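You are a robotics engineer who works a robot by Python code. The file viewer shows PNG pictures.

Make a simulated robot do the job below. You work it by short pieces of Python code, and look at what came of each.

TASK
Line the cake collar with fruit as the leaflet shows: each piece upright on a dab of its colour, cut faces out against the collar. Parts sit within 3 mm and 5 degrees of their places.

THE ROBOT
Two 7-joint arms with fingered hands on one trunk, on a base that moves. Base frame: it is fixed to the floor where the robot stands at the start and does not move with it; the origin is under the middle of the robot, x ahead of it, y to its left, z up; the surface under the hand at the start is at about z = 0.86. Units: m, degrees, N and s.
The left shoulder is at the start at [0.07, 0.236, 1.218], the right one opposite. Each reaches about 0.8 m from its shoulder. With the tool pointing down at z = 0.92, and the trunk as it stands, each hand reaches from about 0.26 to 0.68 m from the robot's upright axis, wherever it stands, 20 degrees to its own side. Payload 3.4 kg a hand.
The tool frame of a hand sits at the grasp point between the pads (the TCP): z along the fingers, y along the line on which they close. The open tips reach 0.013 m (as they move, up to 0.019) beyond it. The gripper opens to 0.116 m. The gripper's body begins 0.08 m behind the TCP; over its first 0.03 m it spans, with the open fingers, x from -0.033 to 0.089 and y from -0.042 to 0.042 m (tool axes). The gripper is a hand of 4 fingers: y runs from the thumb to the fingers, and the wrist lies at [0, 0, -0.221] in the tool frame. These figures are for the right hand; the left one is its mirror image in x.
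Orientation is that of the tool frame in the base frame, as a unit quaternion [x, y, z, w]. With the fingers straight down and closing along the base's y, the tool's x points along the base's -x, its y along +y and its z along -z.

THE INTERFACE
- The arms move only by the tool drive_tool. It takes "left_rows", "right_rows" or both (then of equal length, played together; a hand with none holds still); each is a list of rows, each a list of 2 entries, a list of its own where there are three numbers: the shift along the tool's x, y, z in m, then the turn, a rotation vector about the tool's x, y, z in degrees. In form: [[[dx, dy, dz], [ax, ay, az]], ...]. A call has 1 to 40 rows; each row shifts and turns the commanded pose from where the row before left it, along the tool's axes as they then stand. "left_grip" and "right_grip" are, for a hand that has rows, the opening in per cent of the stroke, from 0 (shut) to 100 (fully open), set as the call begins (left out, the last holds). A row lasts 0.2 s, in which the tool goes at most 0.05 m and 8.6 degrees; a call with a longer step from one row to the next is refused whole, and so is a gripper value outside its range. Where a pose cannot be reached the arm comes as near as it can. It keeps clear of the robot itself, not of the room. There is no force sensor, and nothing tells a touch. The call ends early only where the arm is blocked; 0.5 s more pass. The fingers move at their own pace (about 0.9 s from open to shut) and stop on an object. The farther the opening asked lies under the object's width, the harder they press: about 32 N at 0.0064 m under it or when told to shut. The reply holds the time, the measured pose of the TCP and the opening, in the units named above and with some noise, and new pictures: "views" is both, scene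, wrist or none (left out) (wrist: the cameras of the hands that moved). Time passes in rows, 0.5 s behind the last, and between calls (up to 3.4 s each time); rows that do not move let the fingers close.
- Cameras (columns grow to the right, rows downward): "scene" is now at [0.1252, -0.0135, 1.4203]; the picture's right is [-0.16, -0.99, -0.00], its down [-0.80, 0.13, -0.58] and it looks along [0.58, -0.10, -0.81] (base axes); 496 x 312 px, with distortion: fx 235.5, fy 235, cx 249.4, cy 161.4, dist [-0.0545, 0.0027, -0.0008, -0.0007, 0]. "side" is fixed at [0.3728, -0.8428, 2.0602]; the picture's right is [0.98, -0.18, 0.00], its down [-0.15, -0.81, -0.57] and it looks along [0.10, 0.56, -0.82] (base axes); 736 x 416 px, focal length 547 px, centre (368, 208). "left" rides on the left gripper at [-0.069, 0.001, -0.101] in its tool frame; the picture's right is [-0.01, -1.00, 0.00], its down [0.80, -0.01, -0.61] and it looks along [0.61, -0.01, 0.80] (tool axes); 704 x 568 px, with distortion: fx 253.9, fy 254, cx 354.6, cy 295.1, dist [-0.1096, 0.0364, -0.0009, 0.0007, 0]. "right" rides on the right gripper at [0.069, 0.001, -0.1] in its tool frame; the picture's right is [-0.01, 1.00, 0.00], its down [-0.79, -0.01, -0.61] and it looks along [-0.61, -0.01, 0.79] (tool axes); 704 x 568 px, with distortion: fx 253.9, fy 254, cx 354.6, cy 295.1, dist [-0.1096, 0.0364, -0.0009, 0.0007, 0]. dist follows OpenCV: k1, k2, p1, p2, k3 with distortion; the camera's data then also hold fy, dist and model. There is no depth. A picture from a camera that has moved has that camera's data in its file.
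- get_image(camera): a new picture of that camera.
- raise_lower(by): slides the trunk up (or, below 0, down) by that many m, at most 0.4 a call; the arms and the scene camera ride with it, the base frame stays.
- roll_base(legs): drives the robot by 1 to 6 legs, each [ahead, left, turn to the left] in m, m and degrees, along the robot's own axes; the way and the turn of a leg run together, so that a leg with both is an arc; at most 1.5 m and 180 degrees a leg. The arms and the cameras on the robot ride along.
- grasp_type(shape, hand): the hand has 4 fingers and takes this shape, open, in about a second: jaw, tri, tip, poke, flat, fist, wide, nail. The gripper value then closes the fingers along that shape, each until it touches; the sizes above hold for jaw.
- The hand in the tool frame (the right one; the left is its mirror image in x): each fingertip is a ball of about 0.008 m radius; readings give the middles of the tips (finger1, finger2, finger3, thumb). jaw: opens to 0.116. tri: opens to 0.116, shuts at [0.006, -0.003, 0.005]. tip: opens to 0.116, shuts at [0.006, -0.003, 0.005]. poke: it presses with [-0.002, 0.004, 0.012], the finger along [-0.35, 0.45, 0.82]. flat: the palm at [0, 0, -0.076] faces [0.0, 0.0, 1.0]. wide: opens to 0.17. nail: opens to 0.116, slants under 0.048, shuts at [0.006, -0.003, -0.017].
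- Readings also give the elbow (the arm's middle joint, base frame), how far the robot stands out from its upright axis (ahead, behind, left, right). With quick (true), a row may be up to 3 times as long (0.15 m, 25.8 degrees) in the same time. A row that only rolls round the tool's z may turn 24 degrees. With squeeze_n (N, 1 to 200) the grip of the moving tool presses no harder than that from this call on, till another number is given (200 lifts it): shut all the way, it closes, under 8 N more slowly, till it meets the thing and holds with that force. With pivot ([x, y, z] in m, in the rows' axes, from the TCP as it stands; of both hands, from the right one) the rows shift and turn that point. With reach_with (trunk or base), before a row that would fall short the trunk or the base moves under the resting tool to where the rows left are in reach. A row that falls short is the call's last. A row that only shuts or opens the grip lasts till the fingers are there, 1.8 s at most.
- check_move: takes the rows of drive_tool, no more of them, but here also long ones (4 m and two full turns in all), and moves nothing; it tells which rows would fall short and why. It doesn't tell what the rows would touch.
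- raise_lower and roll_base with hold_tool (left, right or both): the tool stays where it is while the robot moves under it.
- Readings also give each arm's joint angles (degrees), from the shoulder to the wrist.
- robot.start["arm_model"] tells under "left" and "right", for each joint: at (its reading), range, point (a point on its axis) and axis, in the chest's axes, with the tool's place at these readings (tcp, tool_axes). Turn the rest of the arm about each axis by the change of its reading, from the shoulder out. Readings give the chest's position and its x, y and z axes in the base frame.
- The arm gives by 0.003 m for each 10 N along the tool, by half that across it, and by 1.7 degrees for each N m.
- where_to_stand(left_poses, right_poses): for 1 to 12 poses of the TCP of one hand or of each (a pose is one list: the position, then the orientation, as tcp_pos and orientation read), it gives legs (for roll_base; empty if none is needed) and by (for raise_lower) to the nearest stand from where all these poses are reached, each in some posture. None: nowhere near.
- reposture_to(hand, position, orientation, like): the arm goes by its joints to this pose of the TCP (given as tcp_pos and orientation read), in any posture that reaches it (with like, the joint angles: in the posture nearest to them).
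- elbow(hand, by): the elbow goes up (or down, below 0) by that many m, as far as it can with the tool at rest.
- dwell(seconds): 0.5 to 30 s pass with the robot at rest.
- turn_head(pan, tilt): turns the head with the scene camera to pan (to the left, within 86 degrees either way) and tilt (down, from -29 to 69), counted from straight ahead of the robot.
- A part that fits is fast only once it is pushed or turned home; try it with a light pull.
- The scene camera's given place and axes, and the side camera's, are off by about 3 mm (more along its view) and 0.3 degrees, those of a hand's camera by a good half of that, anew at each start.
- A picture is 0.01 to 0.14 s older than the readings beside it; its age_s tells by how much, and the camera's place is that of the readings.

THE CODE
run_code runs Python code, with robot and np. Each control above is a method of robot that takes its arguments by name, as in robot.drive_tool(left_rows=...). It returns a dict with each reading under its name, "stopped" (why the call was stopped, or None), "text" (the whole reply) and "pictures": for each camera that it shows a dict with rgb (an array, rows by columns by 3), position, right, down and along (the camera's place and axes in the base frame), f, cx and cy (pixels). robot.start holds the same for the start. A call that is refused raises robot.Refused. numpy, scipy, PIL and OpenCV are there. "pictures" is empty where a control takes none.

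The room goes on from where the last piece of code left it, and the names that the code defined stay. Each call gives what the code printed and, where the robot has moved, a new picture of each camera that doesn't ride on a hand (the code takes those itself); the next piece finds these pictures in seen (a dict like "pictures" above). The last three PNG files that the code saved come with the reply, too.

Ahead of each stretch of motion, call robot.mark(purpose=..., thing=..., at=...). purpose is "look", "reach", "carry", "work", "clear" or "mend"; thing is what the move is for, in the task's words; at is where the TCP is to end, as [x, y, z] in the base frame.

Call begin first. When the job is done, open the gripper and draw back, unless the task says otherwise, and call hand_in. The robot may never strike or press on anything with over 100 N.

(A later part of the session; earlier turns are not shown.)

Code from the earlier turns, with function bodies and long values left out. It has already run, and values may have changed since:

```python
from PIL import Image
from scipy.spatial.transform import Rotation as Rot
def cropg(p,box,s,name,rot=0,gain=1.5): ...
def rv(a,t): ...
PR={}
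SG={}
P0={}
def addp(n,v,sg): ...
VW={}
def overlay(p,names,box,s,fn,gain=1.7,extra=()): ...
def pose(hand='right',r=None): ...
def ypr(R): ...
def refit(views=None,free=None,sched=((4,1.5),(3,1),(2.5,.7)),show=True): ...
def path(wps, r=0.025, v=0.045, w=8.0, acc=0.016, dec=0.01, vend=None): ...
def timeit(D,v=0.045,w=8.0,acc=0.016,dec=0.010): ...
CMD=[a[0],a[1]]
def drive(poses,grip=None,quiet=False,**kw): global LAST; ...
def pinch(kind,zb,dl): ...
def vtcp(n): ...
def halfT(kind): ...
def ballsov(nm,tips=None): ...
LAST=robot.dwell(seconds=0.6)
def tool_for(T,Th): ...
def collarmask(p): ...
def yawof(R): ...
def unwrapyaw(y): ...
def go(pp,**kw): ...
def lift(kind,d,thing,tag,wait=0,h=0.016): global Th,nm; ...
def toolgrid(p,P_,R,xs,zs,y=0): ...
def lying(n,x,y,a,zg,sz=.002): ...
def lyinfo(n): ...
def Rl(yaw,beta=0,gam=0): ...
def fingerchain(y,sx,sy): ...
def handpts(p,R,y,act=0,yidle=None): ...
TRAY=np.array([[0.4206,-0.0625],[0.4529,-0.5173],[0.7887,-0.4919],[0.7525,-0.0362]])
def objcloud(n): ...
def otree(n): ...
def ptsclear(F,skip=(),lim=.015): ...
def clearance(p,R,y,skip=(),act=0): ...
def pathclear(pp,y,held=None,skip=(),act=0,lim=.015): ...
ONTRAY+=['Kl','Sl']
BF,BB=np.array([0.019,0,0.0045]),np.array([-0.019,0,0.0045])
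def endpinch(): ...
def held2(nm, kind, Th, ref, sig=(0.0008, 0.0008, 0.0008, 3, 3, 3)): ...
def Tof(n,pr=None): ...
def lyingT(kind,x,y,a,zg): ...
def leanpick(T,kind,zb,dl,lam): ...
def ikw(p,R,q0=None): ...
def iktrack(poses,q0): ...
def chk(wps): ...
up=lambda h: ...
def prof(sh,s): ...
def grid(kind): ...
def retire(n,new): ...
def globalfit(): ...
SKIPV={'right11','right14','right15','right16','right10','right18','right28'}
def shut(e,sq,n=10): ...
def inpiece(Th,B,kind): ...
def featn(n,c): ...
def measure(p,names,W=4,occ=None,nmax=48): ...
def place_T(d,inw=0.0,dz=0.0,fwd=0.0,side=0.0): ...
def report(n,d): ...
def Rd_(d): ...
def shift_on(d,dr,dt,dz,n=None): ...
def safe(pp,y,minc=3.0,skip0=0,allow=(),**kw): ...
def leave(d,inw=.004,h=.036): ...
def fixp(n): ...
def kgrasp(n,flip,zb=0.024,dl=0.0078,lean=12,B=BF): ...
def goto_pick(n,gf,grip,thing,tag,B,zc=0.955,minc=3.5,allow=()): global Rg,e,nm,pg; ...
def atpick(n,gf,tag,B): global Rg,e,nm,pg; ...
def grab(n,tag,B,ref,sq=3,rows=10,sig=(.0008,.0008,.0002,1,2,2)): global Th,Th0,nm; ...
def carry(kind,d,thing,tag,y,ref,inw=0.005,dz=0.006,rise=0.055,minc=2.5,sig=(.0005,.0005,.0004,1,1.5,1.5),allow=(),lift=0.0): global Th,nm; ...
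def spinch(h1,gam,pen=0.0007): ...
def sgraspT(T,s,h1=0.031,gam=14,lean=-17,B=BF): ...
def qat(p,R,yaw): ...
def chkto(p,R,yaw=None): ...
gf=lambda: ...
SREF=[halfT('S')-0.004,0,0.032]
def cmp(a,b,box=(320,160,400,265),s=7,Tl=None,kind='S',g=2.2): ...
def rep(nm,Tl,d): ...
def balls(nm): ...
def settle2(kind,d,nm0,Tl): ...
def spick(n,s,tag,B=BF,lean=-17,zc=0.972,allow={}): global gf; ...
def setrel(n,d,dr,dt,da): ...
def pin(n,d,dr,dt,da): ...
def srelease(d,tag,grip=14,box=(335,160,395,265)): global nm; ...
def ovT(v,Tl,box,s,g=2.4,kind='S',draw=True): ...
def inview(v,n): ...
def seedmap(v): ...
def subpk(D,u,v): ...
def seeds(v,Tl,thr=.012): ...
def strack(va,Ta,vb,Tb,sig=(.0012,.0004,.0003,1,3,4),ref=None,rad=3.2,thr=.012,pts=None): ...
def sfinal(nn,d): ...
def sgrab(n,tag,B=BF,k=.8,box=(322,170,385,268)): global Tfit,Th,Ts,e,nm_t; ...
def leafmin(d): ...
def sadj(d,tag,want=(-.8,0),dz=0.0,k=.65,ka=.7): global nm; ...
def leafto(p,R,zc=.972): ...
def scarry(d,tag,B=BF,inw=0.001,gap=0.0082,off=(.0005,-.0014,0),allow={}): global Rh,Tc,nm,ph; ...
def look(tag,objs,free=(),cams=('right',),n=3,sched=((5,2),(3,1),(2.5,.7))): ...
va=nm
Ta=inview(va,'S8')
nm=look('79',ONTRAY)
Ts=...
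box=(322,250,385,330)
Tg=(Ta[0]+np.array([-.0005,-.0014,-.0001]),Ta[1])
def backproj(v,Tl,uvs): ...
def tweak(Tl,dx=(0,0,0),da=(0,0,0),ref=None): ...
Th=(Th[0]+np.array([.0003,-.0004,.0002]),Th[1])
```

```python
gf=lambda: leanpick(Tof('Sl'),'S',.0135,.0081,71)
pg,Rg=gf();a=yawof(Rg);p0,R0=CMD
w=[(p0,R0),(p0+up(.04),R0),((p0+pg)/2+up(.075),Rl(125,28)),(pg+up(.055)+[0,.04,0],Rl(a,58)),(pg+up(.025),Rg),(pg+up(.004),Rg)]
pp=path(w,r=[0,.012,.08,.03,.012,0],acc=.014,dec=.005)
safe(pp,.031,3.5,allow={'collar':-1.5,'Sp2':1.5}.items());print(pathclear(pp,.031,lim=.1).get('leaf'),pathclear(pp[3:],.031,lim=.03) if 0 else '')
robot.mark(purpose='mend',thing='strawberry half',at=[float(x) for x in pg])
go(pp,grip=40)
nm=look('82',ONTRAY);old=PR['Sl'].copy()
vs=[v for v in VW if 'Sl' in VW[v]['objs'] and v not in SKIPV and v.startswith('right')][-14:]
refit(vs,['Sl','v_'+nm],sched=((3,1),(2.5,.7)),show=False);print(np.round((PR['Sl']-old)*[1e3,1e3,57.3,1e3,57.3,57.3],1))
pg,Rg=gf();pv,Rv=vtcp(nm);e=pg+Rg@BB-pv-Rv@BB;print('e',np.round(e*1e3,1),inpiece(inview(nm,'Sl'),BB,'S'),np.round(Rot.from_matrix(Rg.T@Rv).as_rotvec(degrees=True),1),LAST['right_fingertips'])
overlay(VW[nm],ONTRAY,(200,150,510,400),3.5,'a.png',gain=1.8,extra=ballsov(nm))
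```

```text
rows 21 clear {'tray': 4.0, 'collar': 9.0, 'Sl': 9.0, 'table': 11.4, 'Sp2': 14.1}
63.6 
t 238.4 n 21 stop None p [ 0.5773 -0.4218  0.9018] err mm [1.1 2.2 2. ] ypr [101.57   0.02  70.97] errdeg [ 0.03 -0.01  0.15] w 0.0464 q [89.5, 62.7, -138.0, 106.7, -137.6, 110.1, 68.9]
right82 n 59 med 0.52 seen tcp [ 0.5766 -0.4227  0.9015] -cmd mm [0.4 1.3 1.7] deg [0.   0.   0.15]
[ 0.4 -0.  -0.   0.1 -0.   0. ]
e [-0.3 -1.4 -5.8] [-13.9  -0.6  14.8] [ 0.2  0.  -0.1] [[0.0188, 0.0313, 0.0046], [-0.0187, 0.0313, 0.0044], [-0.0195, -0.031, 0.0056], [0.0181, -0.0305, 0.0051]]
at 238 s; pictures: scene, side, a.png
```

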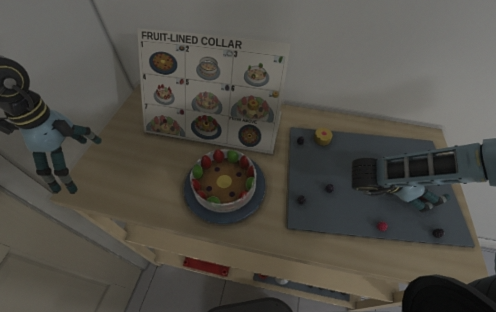

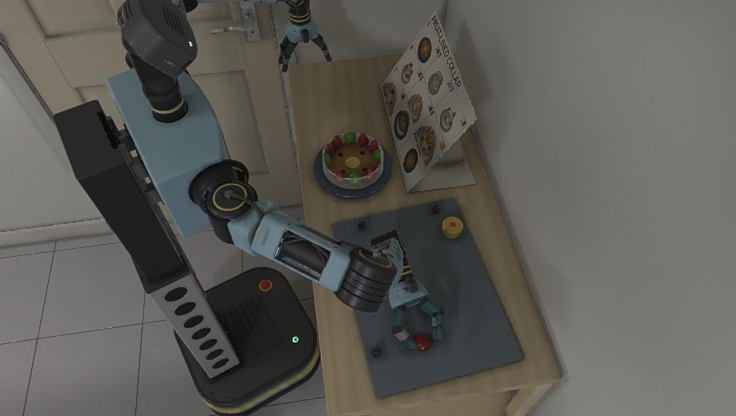

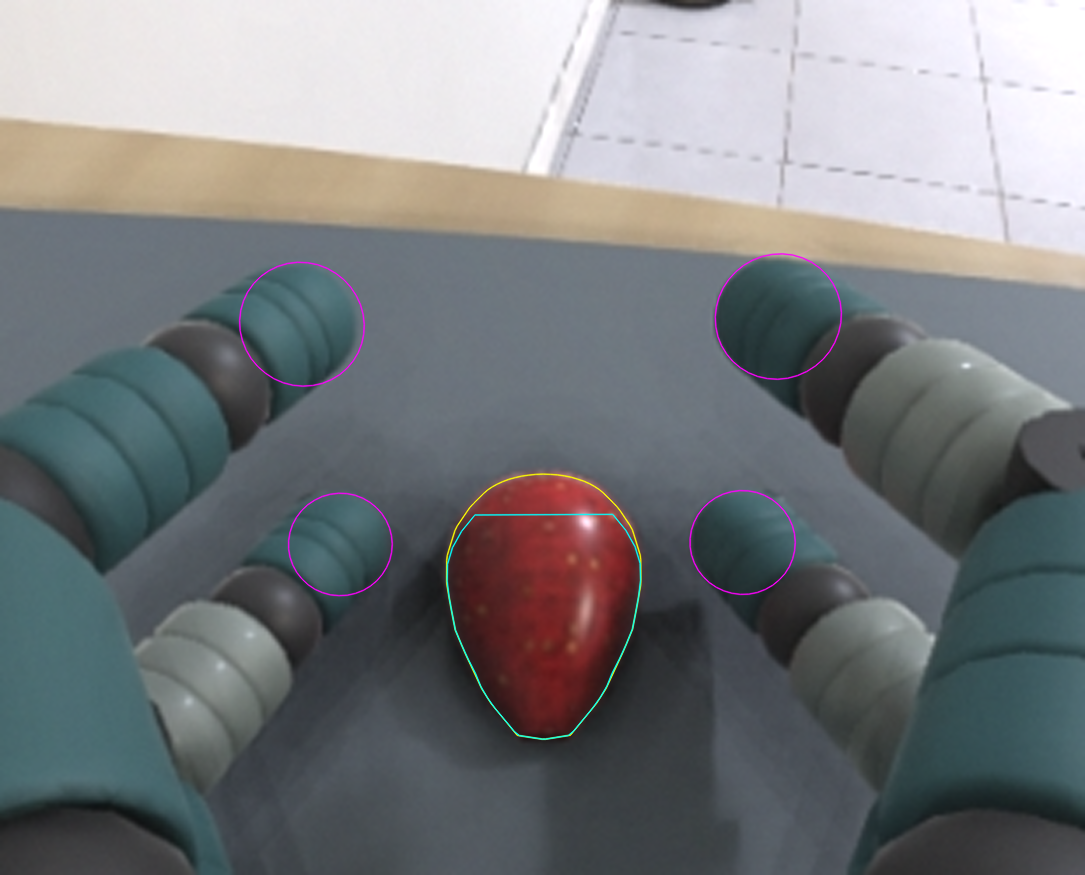

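```python
p1=CMD[0]+e*[1,.8,.97]
drive(path([tuple(CMD),(p1,CMD[1])],acc=.004,dec=.002))
nm=look('83',ONTRAY);pv,Rv=vtcp(nm);e=pg+Rg@BB-pv-Rv@BB;print('e',np.round(e*1e3,1),inpiece(inview(nm,'Sl'),BB,'S'),LAST['right_fingertips'])
print('reading ball z over tray',[round(float((pose()[0]+pose()[1]@BB)[2]-PR['ztray'][0])*1e3,1)], np.mean([robot.get_image(camera='right')['right_tcp_pos'][2] for i in range(3)]) if 0 else '')
overlay(VW[nm],ONTRAY,(260,240,450,380),5.5,'a.png',gain=2.2,extra=ballsov(nm))
```

```text
t 239.3 n 3 stop None p [ 0.5767 -0.4243  0.8963] err mm [0.8 0.8 2.1] ypr [101.53  -0.03  70.9 ] errdeg [0.09 0.06 0.11] w 0.0464 q [88.5, 62.1, -138.0, 105.9, -137.5, 109.4, 69.5]
right83 n 65 med 0.46 seen tcp [ 0.5763 -0.4233  0.8962] -cmd mm [0.5 1.7 2. ] deg [-0.07 -0.1   0.15]
e [ 0.3 -0.6 -0.3] [-8.4  0.2 14.2] [[0.0188, 0.0313, 0.0046], [-0.0187, 0.0313, 0.0044], [-0.0195, -0.031, 0.0056], [0.0181, -0.0305, 0.0051]]
reading ball z over tray [8.4]
at 239 s; pictures: scene, side, a.png
```

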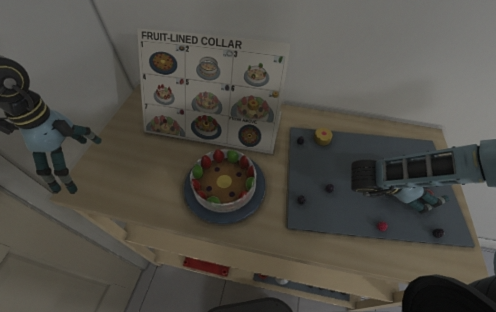

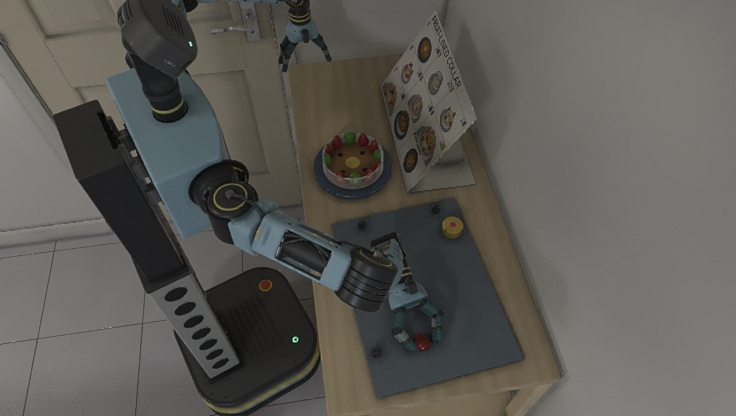

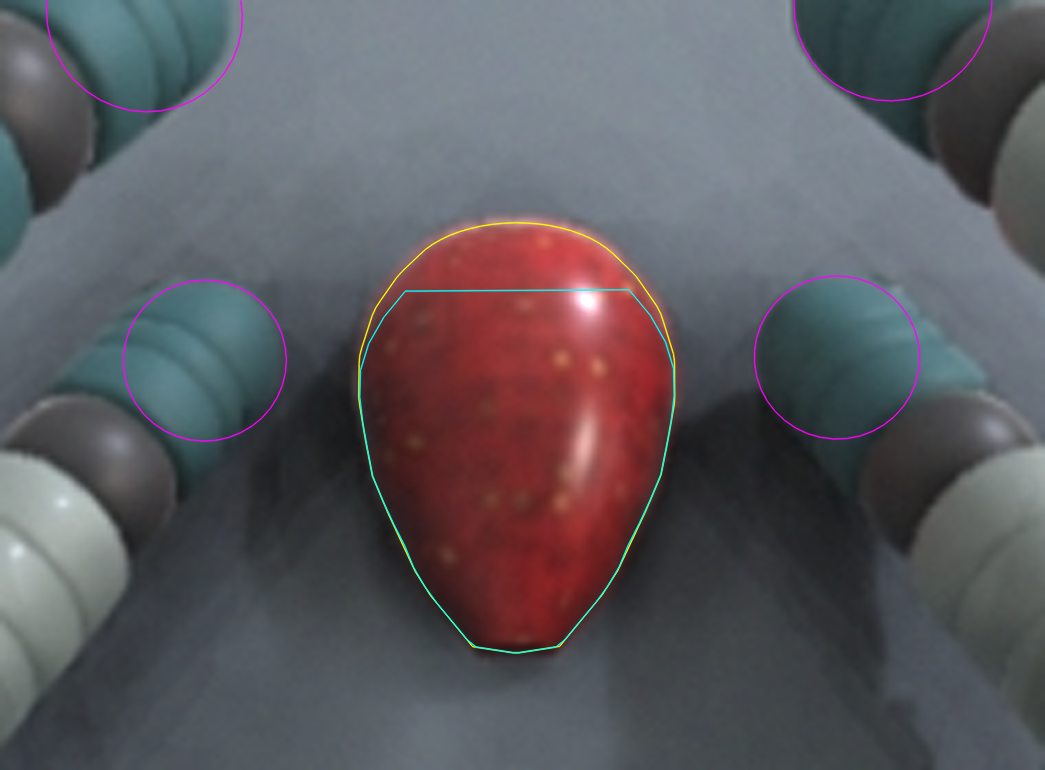

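```python
va=nm;Ta=inview(va,'Sl');e=np.array([.0002,-.0007,-.0001])
shut(e,3,10);ONTRAY.remove('Sl')
nm=look('84',ONTRAY);Th0=inview(nm,'Sl');nm_t=nm;LREF=[halfT('S')-.0056,0,.0135]
Tfit=held2(nm,'S',Ta,LREF,sig=(.0003,.0012,.0012,2,.5,.5));print(inpiece(Ta,BB,'S'),inpiece(Th0,BB,'S'),inpiece(Tfit,BB,'S'))
box=(305,255,405,370)
Image.fromarray(np.hstack([ovT(va,Ta,box,6,g=2.4),ovT(nm,Tfit,box,6,g=2.4)])).save('a.png')
```

```text
t 246.3 n 10 stop None p [ 0.5783 -0.4251  0.8957] err mm [2.2 0.7 1.6] ypr [101.57   0.02  70.97] errdeg [ 0.03 -0.01  0.15] w 0.006 q [88.5, 62.2, -138.0, 105.8, -137.6, 109.3, 69.4]
[[0.0191, 0.0068, 0.0043], [-0.0191, 0.0206, 0.0044], [-0.0181, -0.021, 0.0048], [0.0177, -0.0052, 0.0041]]
right84 n 29 med 0.48 seen tcp [ 0.5761 -0.4248  0.8954] -cmd mm [0.  0.9 1.3] deg [ 0.01 -0.06  0.09]
held n 66 med 0.25 moved mm [0.5 0.5 0.7] deg [-0.3  0.   0. ] sd [0.2 0.1 0.1] [0.4 0.5 0.5]
[-8.4  0.2 14.2] [-7.6  0.7 12.8] [-8.8 -0.3 13.4]
at 247 s; pictures: scene, side, a.png
```

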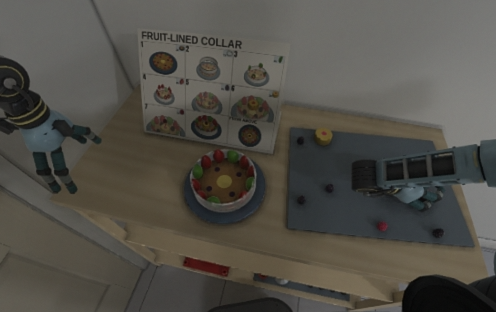

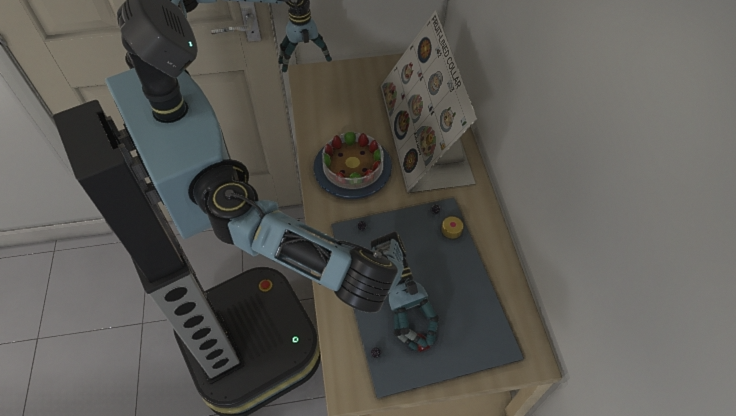

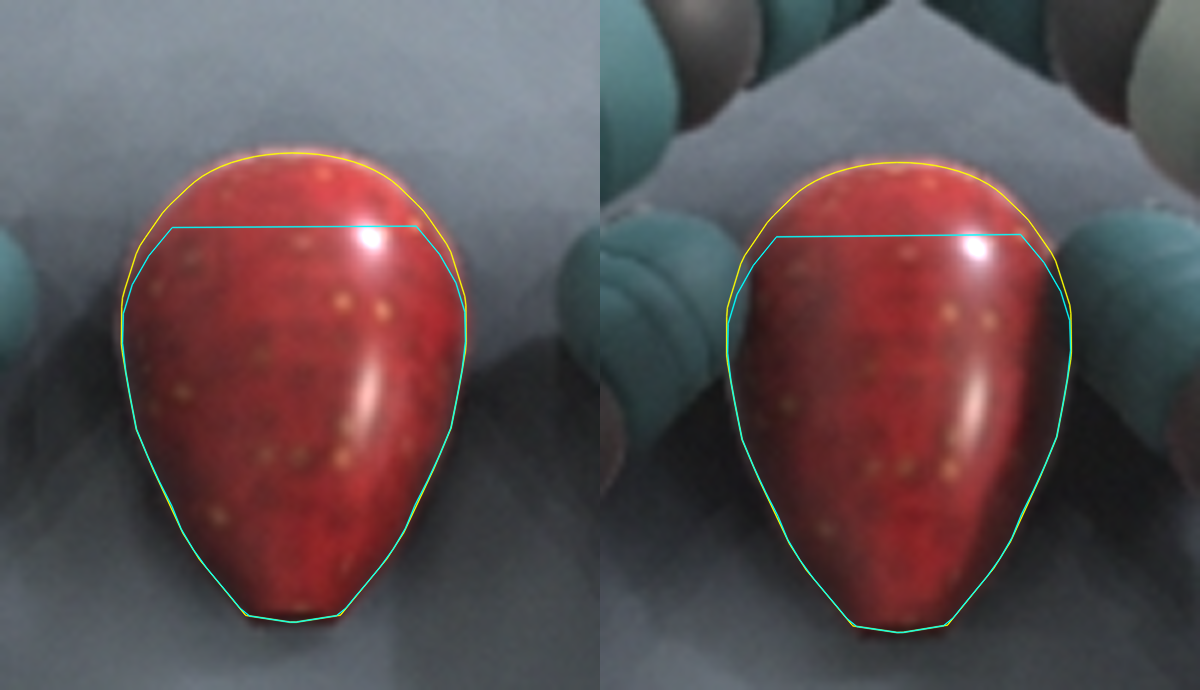

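```python
Th=tweak(Tfit,(-.8,0,.2),(0,0,0),ref=LREF);print(inpiece(Th,BB,'S'))
Rn=rv([0,0,1],np.radians(100));fc=np.array([.586,-.4835,PR['ztray'][0]]);Tset=(fc-Rn@[halfT('S'),0,0],Rn)
ph,Rh=tool_for((Tset[0]+up(.002),Rn),Th);print(ph,ypr(Rh),clearance(ph-up(.002),Rh,.021,act=-1),clearance(ph-up(.002),Rh,.027))
b0=CMD[0]+CMD[1]@BB;b1=ph+Rh@BB;dr=Rot.from_matrix(CMD[1].T@Rh).as_rotvec();D=[]
sm=lambda x:(lambda u:u*u*(3-2*u))(np.clip(x,0,1))
for u in np.linspace(0,1,200):
    R=CMD[1]@Rot.from_rotvec(dr*np.clip((u-.05)/.85,0,1)).as_matrix();b=b0+(b1-b0)*sm((u-.05)/.8)
    b[2]=b0[2]+(PR['ztray'][0]+.025-b0[2])*np.sin(np.pi/2*min(1,u/.2))+(b1[2]-PR['ztray'][0]-.025)*sm((u-.8)/.2);D.append((b-R@BB,R))
pp=timeit(D,v=.03,w=7.5,acc=.008,dec=.006)
safe(pp,.021,2.0,held=('S',Th),act=-1,allow={'*tray':-1,'tray':-2}.items())
print([clearance(p,R,.021,act=-1).get('tray') for p,R in pp])
robot.mark(purpose='mend',thing='strawberry half',at=[float(x) for x in ph])
go(pp);print(LAST['right_fingertips'])
nm=look('85',ONTRAY)
Image.fromarray(np.hstack([ovT(nm_t,Th,box,6,g=2.4),ovT(nm,Th,box,6,g=2.4)])).save('a.png')
Tc=strack(nm_t,Th,nm,Th,sig=(.0008,.0008,.0008,2,3,2),ref=LREF);print(inpiece(Tc,BB,'S'))
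def whereT(nm,Tl):
    pv,Rv=vtcp(nm);t,R=pv+Rv@Tl[0],Rv@Tl[1];print('foot',t[:2],'over tray',round((t[2]-PR['ztray'][0])*1e3,1),'yaw',round(np.degrees(np.arctan2(R[1,0],R[0,0])),1),'fwd',round(np.degrees(-np.arcsin(R[2,0])),1),'side',round(np.degrees(np.arcsin(R[2,1])),1));return t,R
whereT(nm,Th);whereT(nm,Tc);cropg(VW[nm],(150,60,560,460),2.2,'b.png')
```

```text
[-8.  -0.3 13.2]
[ 0.5911 -0.5105  0.8818] [ 99.88  -0.05 -18.93] {'table': 0.3, 'tray': 5.2} {'table': 0.3, 'tray': 5.2}
rows 17 clear {'tray': -0.3, '*tray': 0.0, 'table': 2.3, '*table': 7.0}
[2.6, 8.2, 13.2, None, None, None, None, None, None, None, None, None, None, None, 13.1, 10.5, 7.2]
t 251.2 n 17 stop None p [ 0.5911 -0.5106  0.8823] err mm [ 0.  -0.1  0.5] ypr [100.12  -0.53 -18.92] errdeg [-0.1   0.47  0.24] w 0.006 q [101.4, 94.1, -125.9, 62.9, -61.2, 76.4, -28.0]
[[0.0191, 0.0068, 0.0043], [-0.0191, 0.0206, 0.0044], [-0.0189, -0.0202, 0.0053], [0.0177, -0.0052, 0.0041]]
right85 n 32 med 0.16 seen tcp [ 0.5899 -0.5101  0.8821] -cmd mm [-1.1  0.4  0.3] deg [-0.04  0.34  0.11]
seeds 17 of 19 res [0.21 0.39 0.02 0.4  0.5  0.39 0.14 0.19 0.13 0.58 0.23 1.15 0.09 0.11 0.69 0.17 0.87] moved [ 0.7 -0.1 -0.3] [-0.6  2.5 -1.3] sd [0.3 0.1 0.3] [0.3 0.8 0.7]
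[-8.7 -0.3 13.4]
foot [ 0.5862 -0.4912] over tray 2.3 yaw 100.1 fwd -0.0 side 0.3
foot [ 0.5863 -0.4911] over tray 2.1 yaw 98.8 fwd 2.5 side -0.2
at 251 s; pictures: scene, side, a.png, b.png
```

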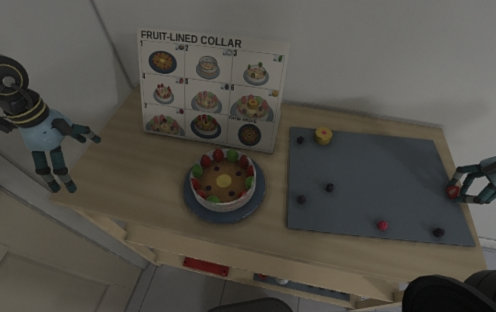

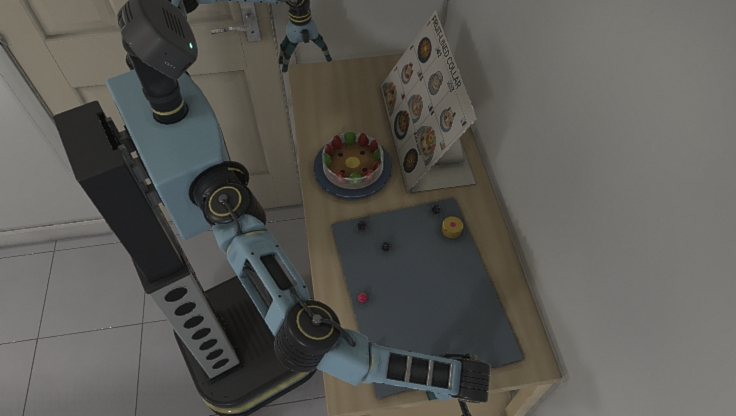

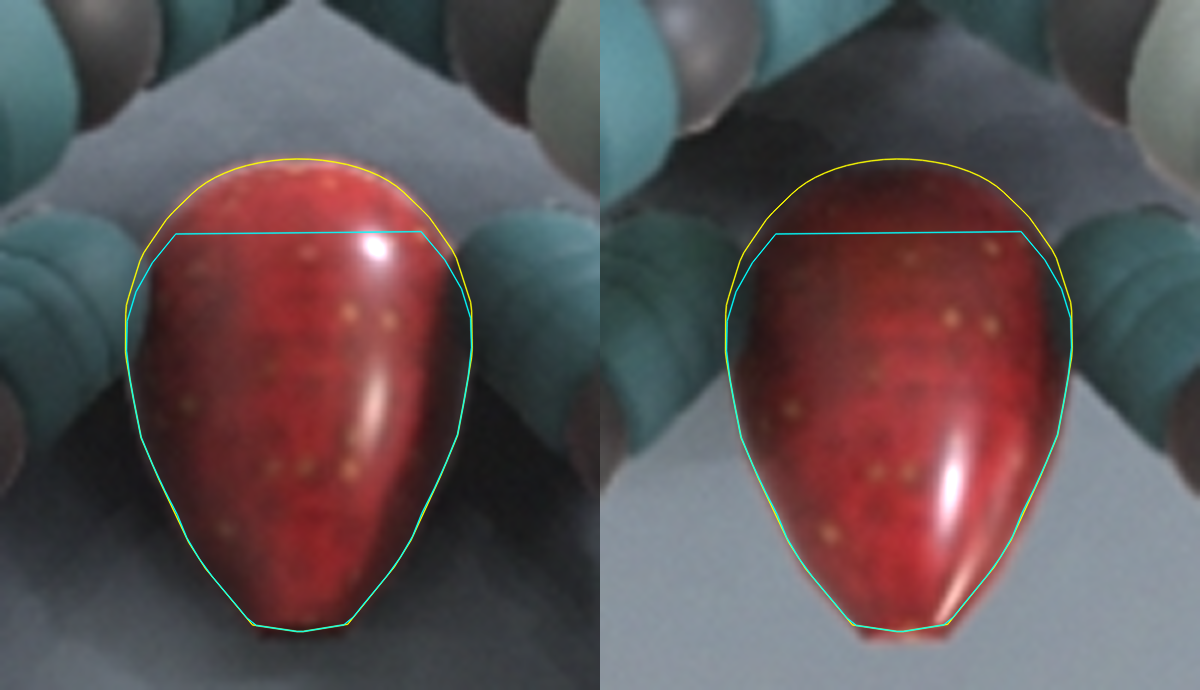

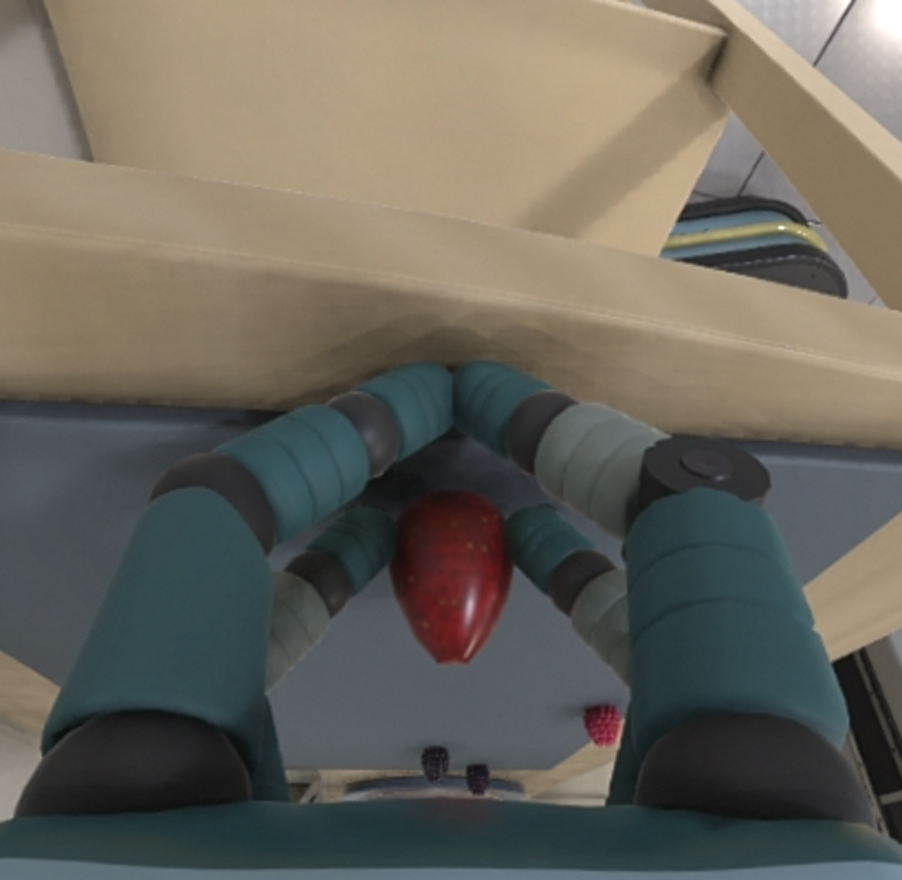

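```python
nm_c=nm;t,R=whereT(nm,Tc)
drive([tuple(CMD)],grip=36,squeeze_n=200);print(LAST['right_fingertips'])
addp('S9',[t[0],t[1],np.arctan2(R[1,0],R[0,0])],[.003,.003,.05]);ONTRAY.append('S9')
nm=look('86',ONTRAY,free=['S9']);print(PR['S9'][:2],np.degrees(PR['S9'][2]))
Tf=strack(nm_t,Th,nm,inview(nm,'S9'),sig=(.002,.002,.0003,.3,.3,4),ref=[0,0,0],rad=3);whereT(nm,Tf)
Image.fromarray(np.hstack([ovT(nm,inview(nm,'S9'),box,6,g=2.4),ovT(nm,Tf,box,6,g=2.4)])).save('a.png')
```

```text
foot [ 0.5863 -0.4911] over tray 2.1 yaw 98.8 fwd 2.5 side -0.2
t 252.2 n 1 stop None p [ 0.5911 -0.5104  0.8823] err mm [0.  0.1 0.5] ypr [100.12  -0.53 -18.92] errdeg [-0.1   0.47  0.24] w 0.0419 q [101.4, 94.1, -125.9, 62.9, -61.3, 76.4, -27.9]
[[0.0186, 0.0282, 0.0043], [-0.019, 0.0291, 0.0047], [-0.0183, -0.029, 0.0044], [0.0176, -0.0286, 0.0051]]
right86 n 82 med 0.14 seen tcp [ 0.59   -0.51    0.8825] -cmd mm [-1.1  0.6  0.7] deg [-0.06  0.34  0.1 ]
[ 0.5859 -0.4907] 97.77600697141463
seeds 14 of 19 res [0.09 0.19 1.62 0.85 0.23 0.04 1.28 0.16 0.44 0.39 0.22 0.14 0.74 0.4 ] moved [-0.9 -0.4 -0.2] [0.2 0.1 1.2] sd [0.4 0.2 0.2] [0.3 0.3 0.8]
foot [ 0.5864 -0.4915] over tray -0.2 yaw 99.0 fwd 0.1 side 0.2
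at 252 s; pictures: scene, side, a.png
```

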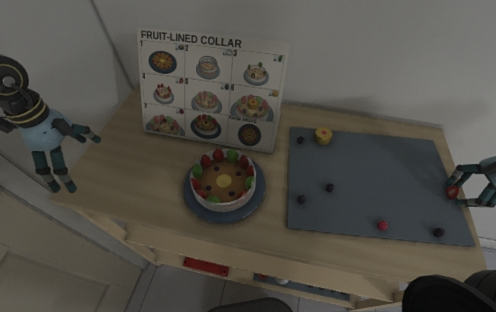

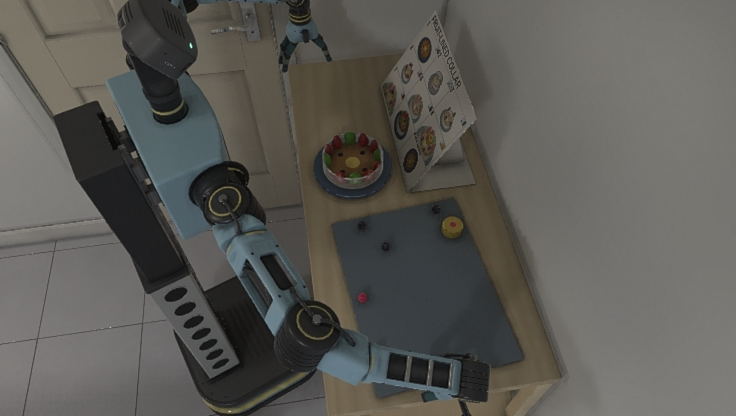

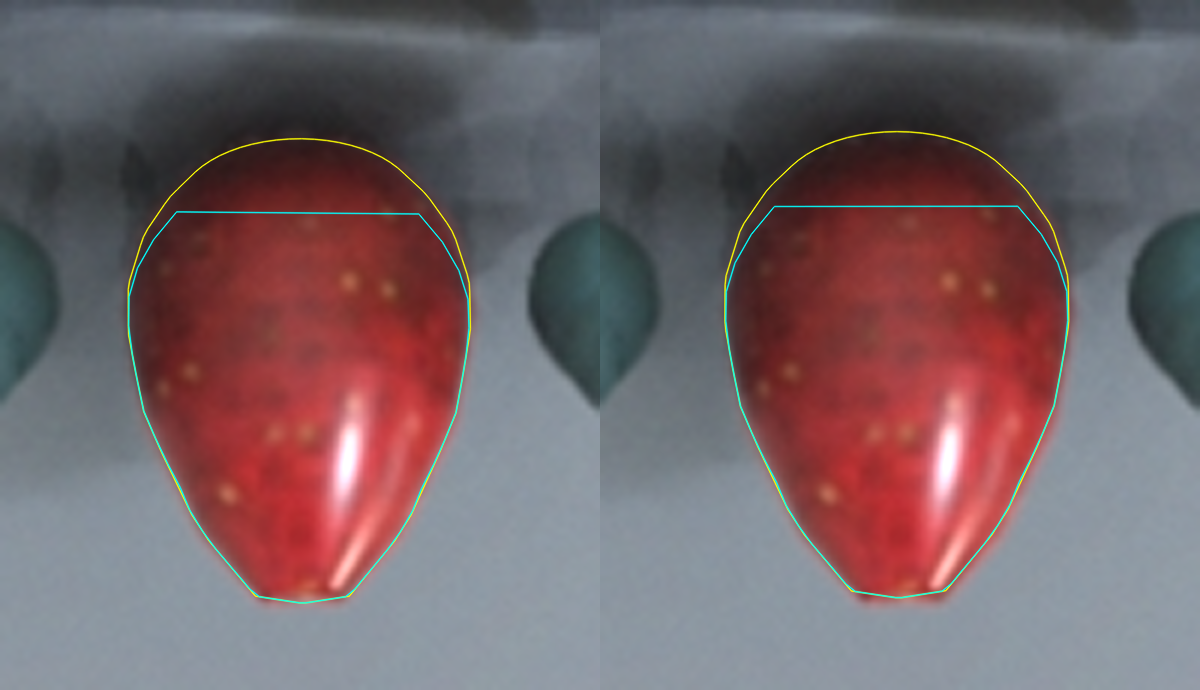

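```python
PR['S9'][:3]=[.5861,-.4910,np.radians(98.5)];P0['S9'][:]=PR['S9'];SG['S9'][:]=[.0015,.0015,.03]
GS=dict(h1=0.0306,gam=14);gf=lambda: sgraspT(Tof('S9'),-1,**GS);pg,Rg=gf();p0,R0=CMD
w=[(p0,R0),(p0+up(.052),R0),(pg+up(.026),Rg),(pg,Rg)]
pp=path(w,r=[0,.012,.010,0],acc=.014,dec=.006)
k=next(i for i,(p,R) in enumerate(pp) if p[2]>p0[2]+.036)+1
safe(pp[:k],.029,1.5);safe(pp,.0196,3.5,skip0=k);print(k,len(pp),chk(pp))
robot.mark(purpose='reach',thing='strawberry half',at=[float(x) for x in pg])
go(pp[:k]);go(pp[k:],grip=20)
atpick('S9',gf,'87',BF)
```

```text
rows 3 clear {'table': 4.8, 'S9': 5.3, 'tray': 9.7}
rows 18 clear {'S9': 6.7}
3 18 every row is in reach
t 253.4 n 3 stop None p [ 0.5905 -0.5089  0.9313] err mm [0.5 0.6 2.5] ypr [103.79  -0.83 -18.22] errdeg [-0.25  0.28 -0.06] w 0.0416 q [104.0, 97.6, -115.9, 67.1, -70.5, 86.5, -25.7]
t 256.8 n 15 stop None p [ 0.5679 -0.4857  0.9125] err mm [-0.6  1.6  1. ] ypr [-171.44  -13.86  -17.22] errdeg [-0.01  0.3  -0.01] w 0.0241 q [93.9, 92.8, -111.1, 90.3, -100.6, 92.4, -76.9]
right87 n 94 med 0.44 seen tcp [ 0.5673 -0.4864  0.9125] -cmd mm [-1.2  0.9  1. ] deg [-0.09  0.44 -0.08]
S9 refit by [0.  0.3 1. ] ball in piece [-3.3  1.2 34.4] e [ 1.4 -0.8 -0.9] rot [ 0.3 -0.7  0.9]
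at 257 s; pictures: scene, side, a.png
```

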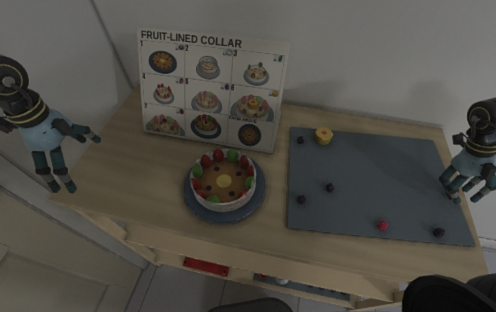

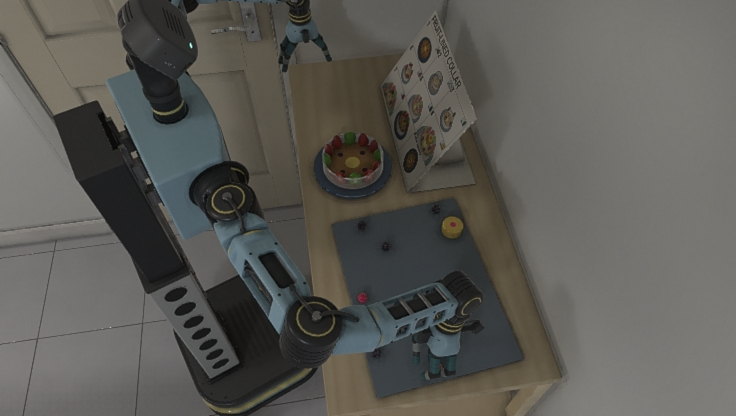

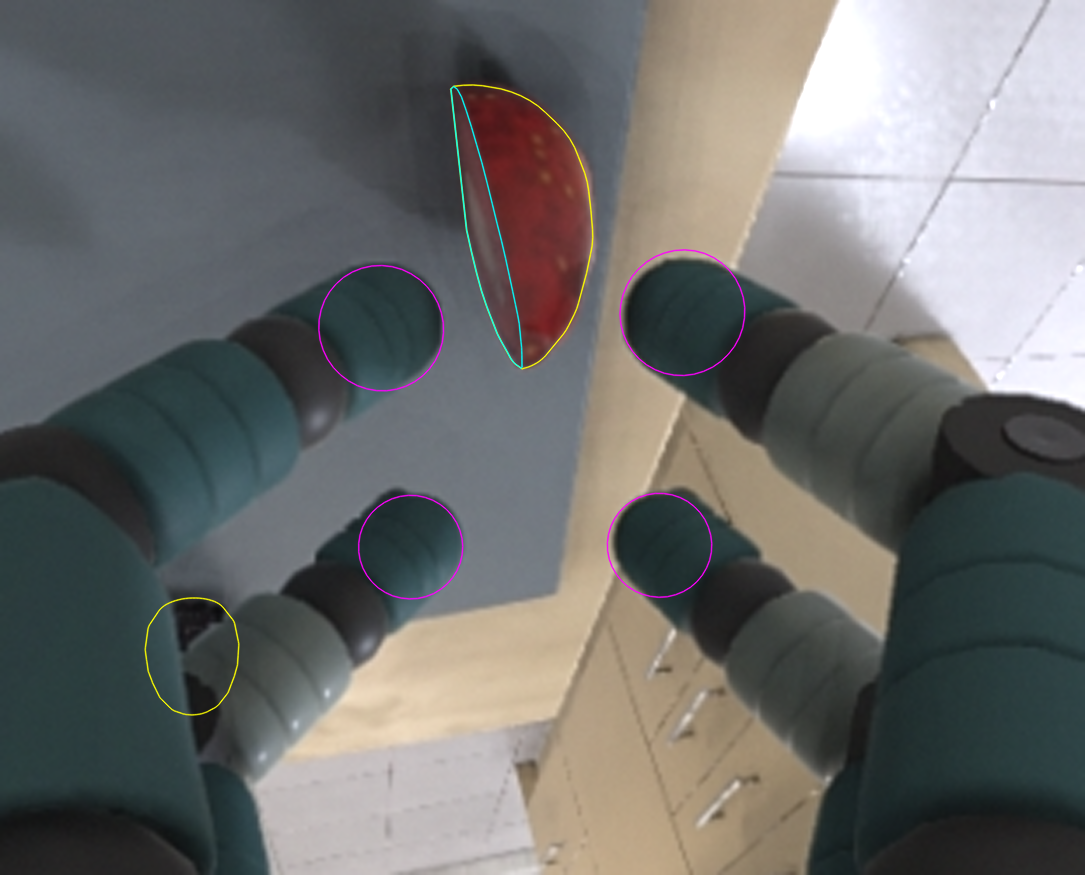

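```python
sgrab('S9','88',k=.9)
print(inpiece(Ts,BF,'S'),inpiece(Tfit,BF,'S'))
```

```text
t 258.7 n 9 stop None p [ 0.5691 -0.4874  0.911 ] err mm [-0.7  0.6  0.3] ypr [-171.57  -13.76  -17.2 ] errdeg [ 0.09  0.29 -0.14] w 0.0042 q [93.8, 92.6, -111.1, 89.8, -100.5, 92.1, -77.2]
[[0.0191, 0.0096, 0.0049], [-0.0196, 0.0072, 0.0036], [-0.0183, -0.0052, 0.0054], [0.0179, -0.0117, 0.0034]]
right88 n 48 med 0.48 seen tcp [ 0.5692 -0.4878  0.9116] -cmd mm [-0.6  0.2  0.9] deg [ 0.06  0.2  -0.05]
held n 46 med 0.27 moved mm [-0.  -0.3 -0.1] deg [-0.5  0.8  0.2] sd [0.2 0.2 0.2] [0.5 0.6 1.2]
ball in piece before [ 3.1 -0.6 33.6] now [ 3.1 -0.3 33.7] face at 8.2
seeds 7 of 7 res [0.12 0.08 0.1  0.21 0.24 0.06 0.14] moved [ 0.1 -0.5 -0.1] [-0.4  1.3  2.3] sd [0.2 0.2 0.3] [0.4 0.5 1.1]
[-5.3 -0.1 33.6] [-5.1 -0.3 33.7]
at 259 s; pictures: scene, side, a.png
```

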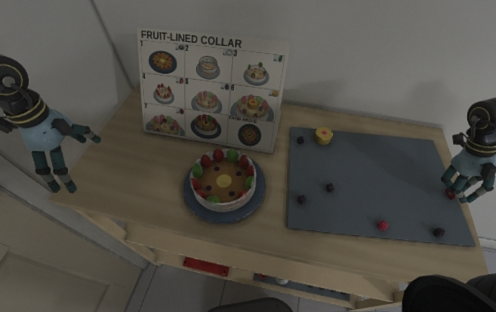

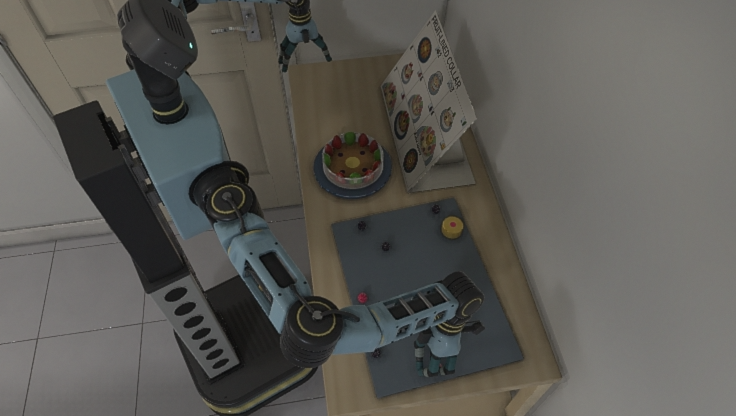

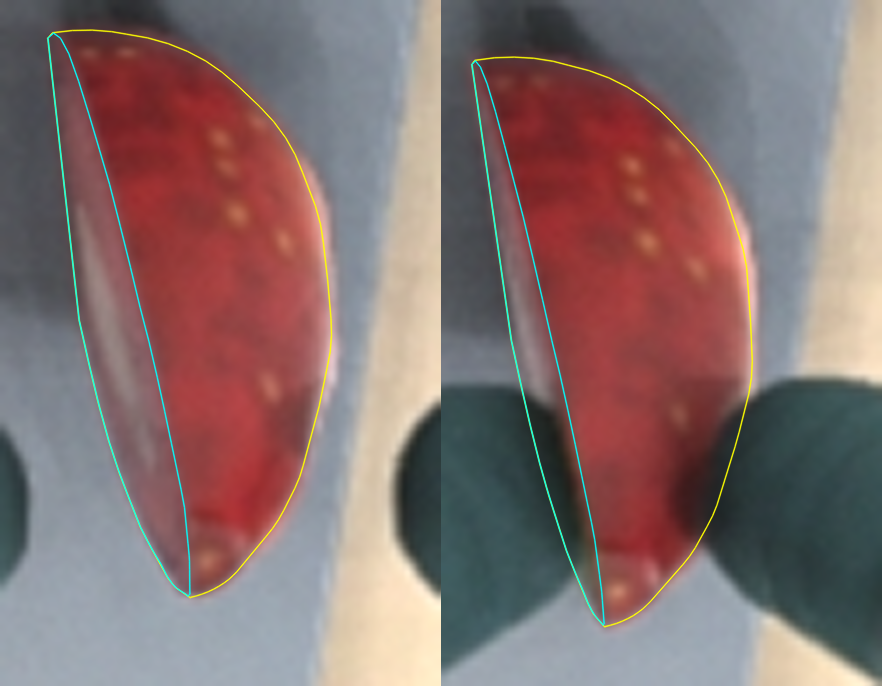

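```python
scarry('dS7','89',off=(.0002,-.0009,0))
```

```text
dz 7.7
leaf 99
rows 23 clear {'collar': 0.2, '*tray': 0.6, '*collar': 2.0, 'Sp8': 6.4, '*Sp8': 6.6, '*Kp6': 7.2, '*sponge': 7.5, '*table': 8.1}
t 264.5 n 23 stop None p [0.4448 0.0688 0.939 ] err mm [-1.1  0.1  1.5] ypr [-65.73 -12.6  -17.81] errdeg [-0.24  0.06  0.21] w 0.0042 q [93.3, 9.7, -106.0, 109.0, -102.5, 93.4, -81.3]
[[0.019, 0.0095, 0.0041], [-0.0196, 0.0072, 0.0036], [-0.0183, -0.0052, 0.0054], [0.0182, -0.012, 0.0049]]
right89 n 401 med 0.27 seen tcp [0.4451 0.0694 0.9391] -cmd mm [-0.9  0.7  1.6] deg [-0.24  0.25  0.26]
foot [-0.  -0.1  9.3] middle [-0.1 -0.1  9.3] deg [ 0.1 -0.3  0.3]
balls r/over rim [(62.3, 14.7), (77.6, 26.2), (87.5, 21.4), (83.2, 9.5)]
seeds 5 of 7 res [0.09 0.04 0.15 0.14 0.08] moved [ 0.2 -0.6 -0.4] [-0.4  1.6  1.5] sd [0.2 0.4 0.5] [0.8 0.8 1.4]
foot [-0.6 -1.1  9. ] middle [-0.3 -0.9  9. ] deg [-0.3  1.2  1.8]
at 265 s; pictures: scene, side, a.png
```

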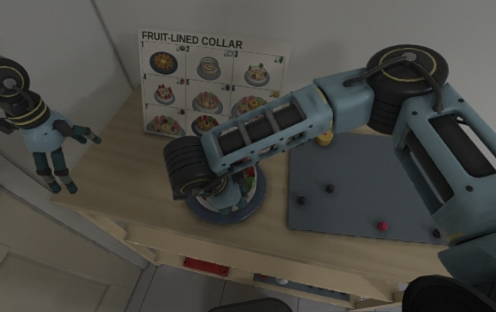

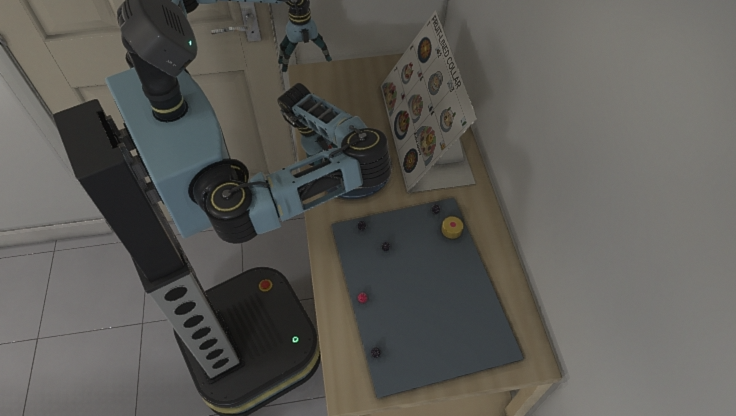

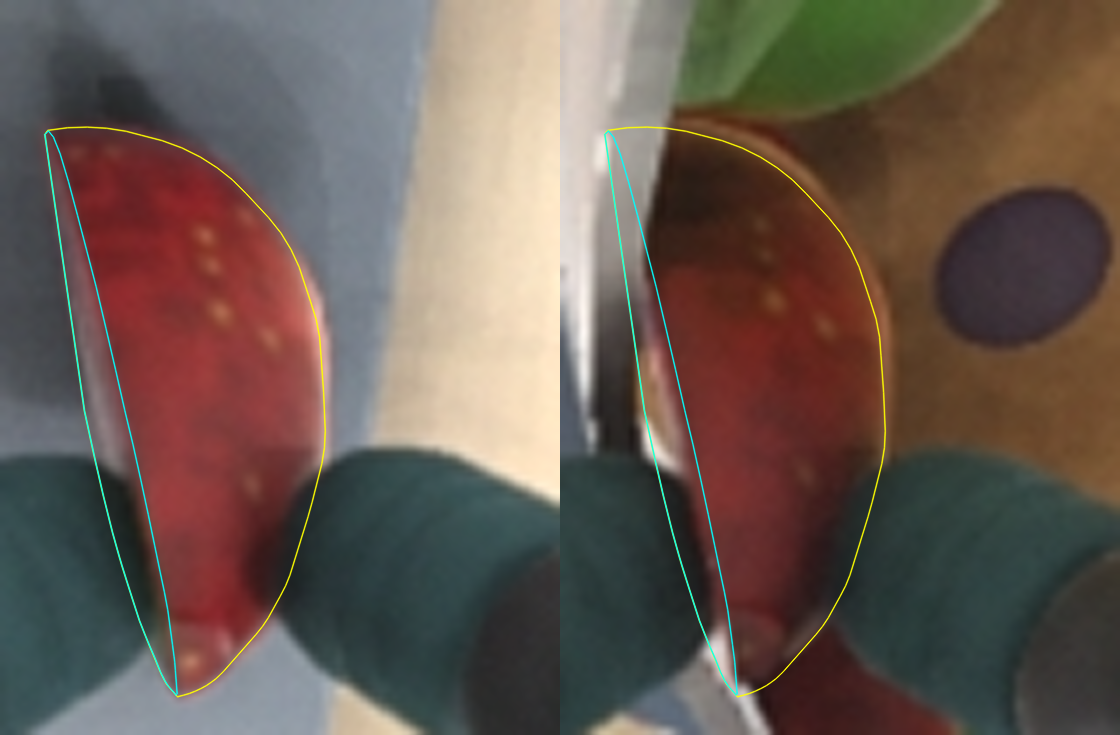

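```python
Th=Tc
ec,a=sadj('dS7','90',want=(-.6,-.4),dz=-.9,k=.5,ka=.9)
```

```text
foot [-0.6 -1.1  9. ] middle [-0.3 -0.9  9. ] deg [-0.3  1.2  1.8]
shift [-0.2  0.3 -0.9]
t 265.6 n 4 stop None p [0.4452 0.0698 0.9381] err mm [-0.9  1.1  1.4] ypr [-67.47 -11.52 -17.66] errdeg [0.18 0.25 0.12] w 0.0042 q [92.8, 9.6, -105.7, 107.7, -101.3, 93.7, -81.2]
right90 n 391 med 0.26 seen tcp [0.4454 0.0693 0.9383] -cmd mm [-0.8  0.5  1.5] deg [0.16 0.4  0.26]
foot [-0.5 -0.8  8.1] middle [-0.5 -0.6  8.1] deg [-0.4  0.2  0.2]
balls r/over rim [(61.8, 13.7), (78.0, 25.2), (87.9, 20.6), (82.8, 8.9)]
at 266 s; pictures: scene, side
```

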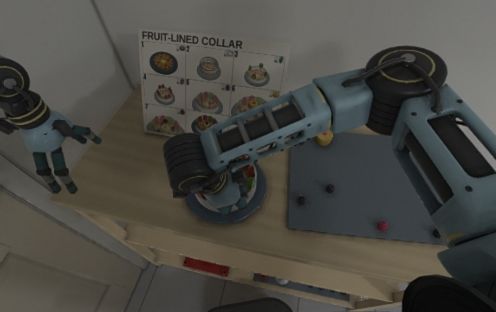

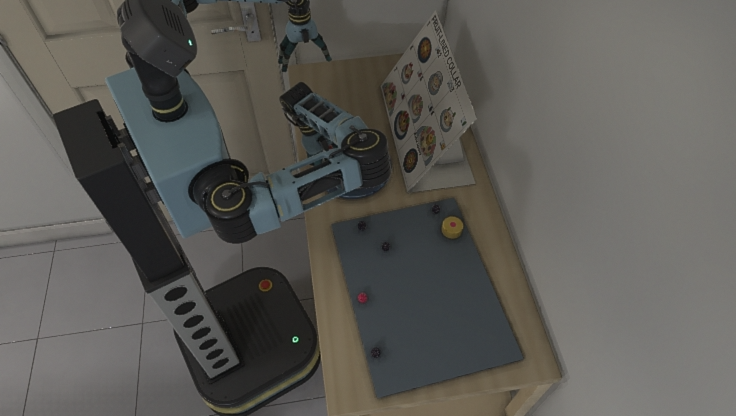

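```python
nm_c=nm
srelease('dS7','91',grip=15,box=(315,160,375,265));fin=sfinal('Sp7','dS7')
```

```text
t 266.6 n 1 stop None p [0.445  0.0699 0.9386] err mm [-1.1  1.2  1.9] ypr [-67.35 -11.66 -17.72] errdeg [0.19 0.09 0.23] w 0.0175 q [92.9, 9.6, -105.6, 107.8, -101.3, 93.7, -81.1]
[[0.019, 0.0176, 0.0041], [-0.0192, 0.0165, 0.0053], [-0.019, -0.0162, 0.0048], [0.0186, -0.0169, 0.0052]]
right91 n 406 med 0.27 seen tcp [0.4452 0.0694 0.9388] -cmd mm [-0.9  0.7  2.1] deg [0.18 0.38 0.24]
Sp7 at dS7 radial/tangent/up mm [ 0.8 -1.4 -0.1] deg [0.  0.  2.3]
seeds 8 of 12 res [1.92 0.4  0.79 0.33 0.57 0.5  0.67 0.32] moved [-0.4  1.4  0.1] [-0.   0.1 -3.6] sd [0.2 0.2 0.2] [0.2 0.2 1. ]
by seeds [ 0.4 -0.1  0. ] [-0.   0.1 -1.2]
at 267 s; pictures: scene, side, a.png, b.png
```

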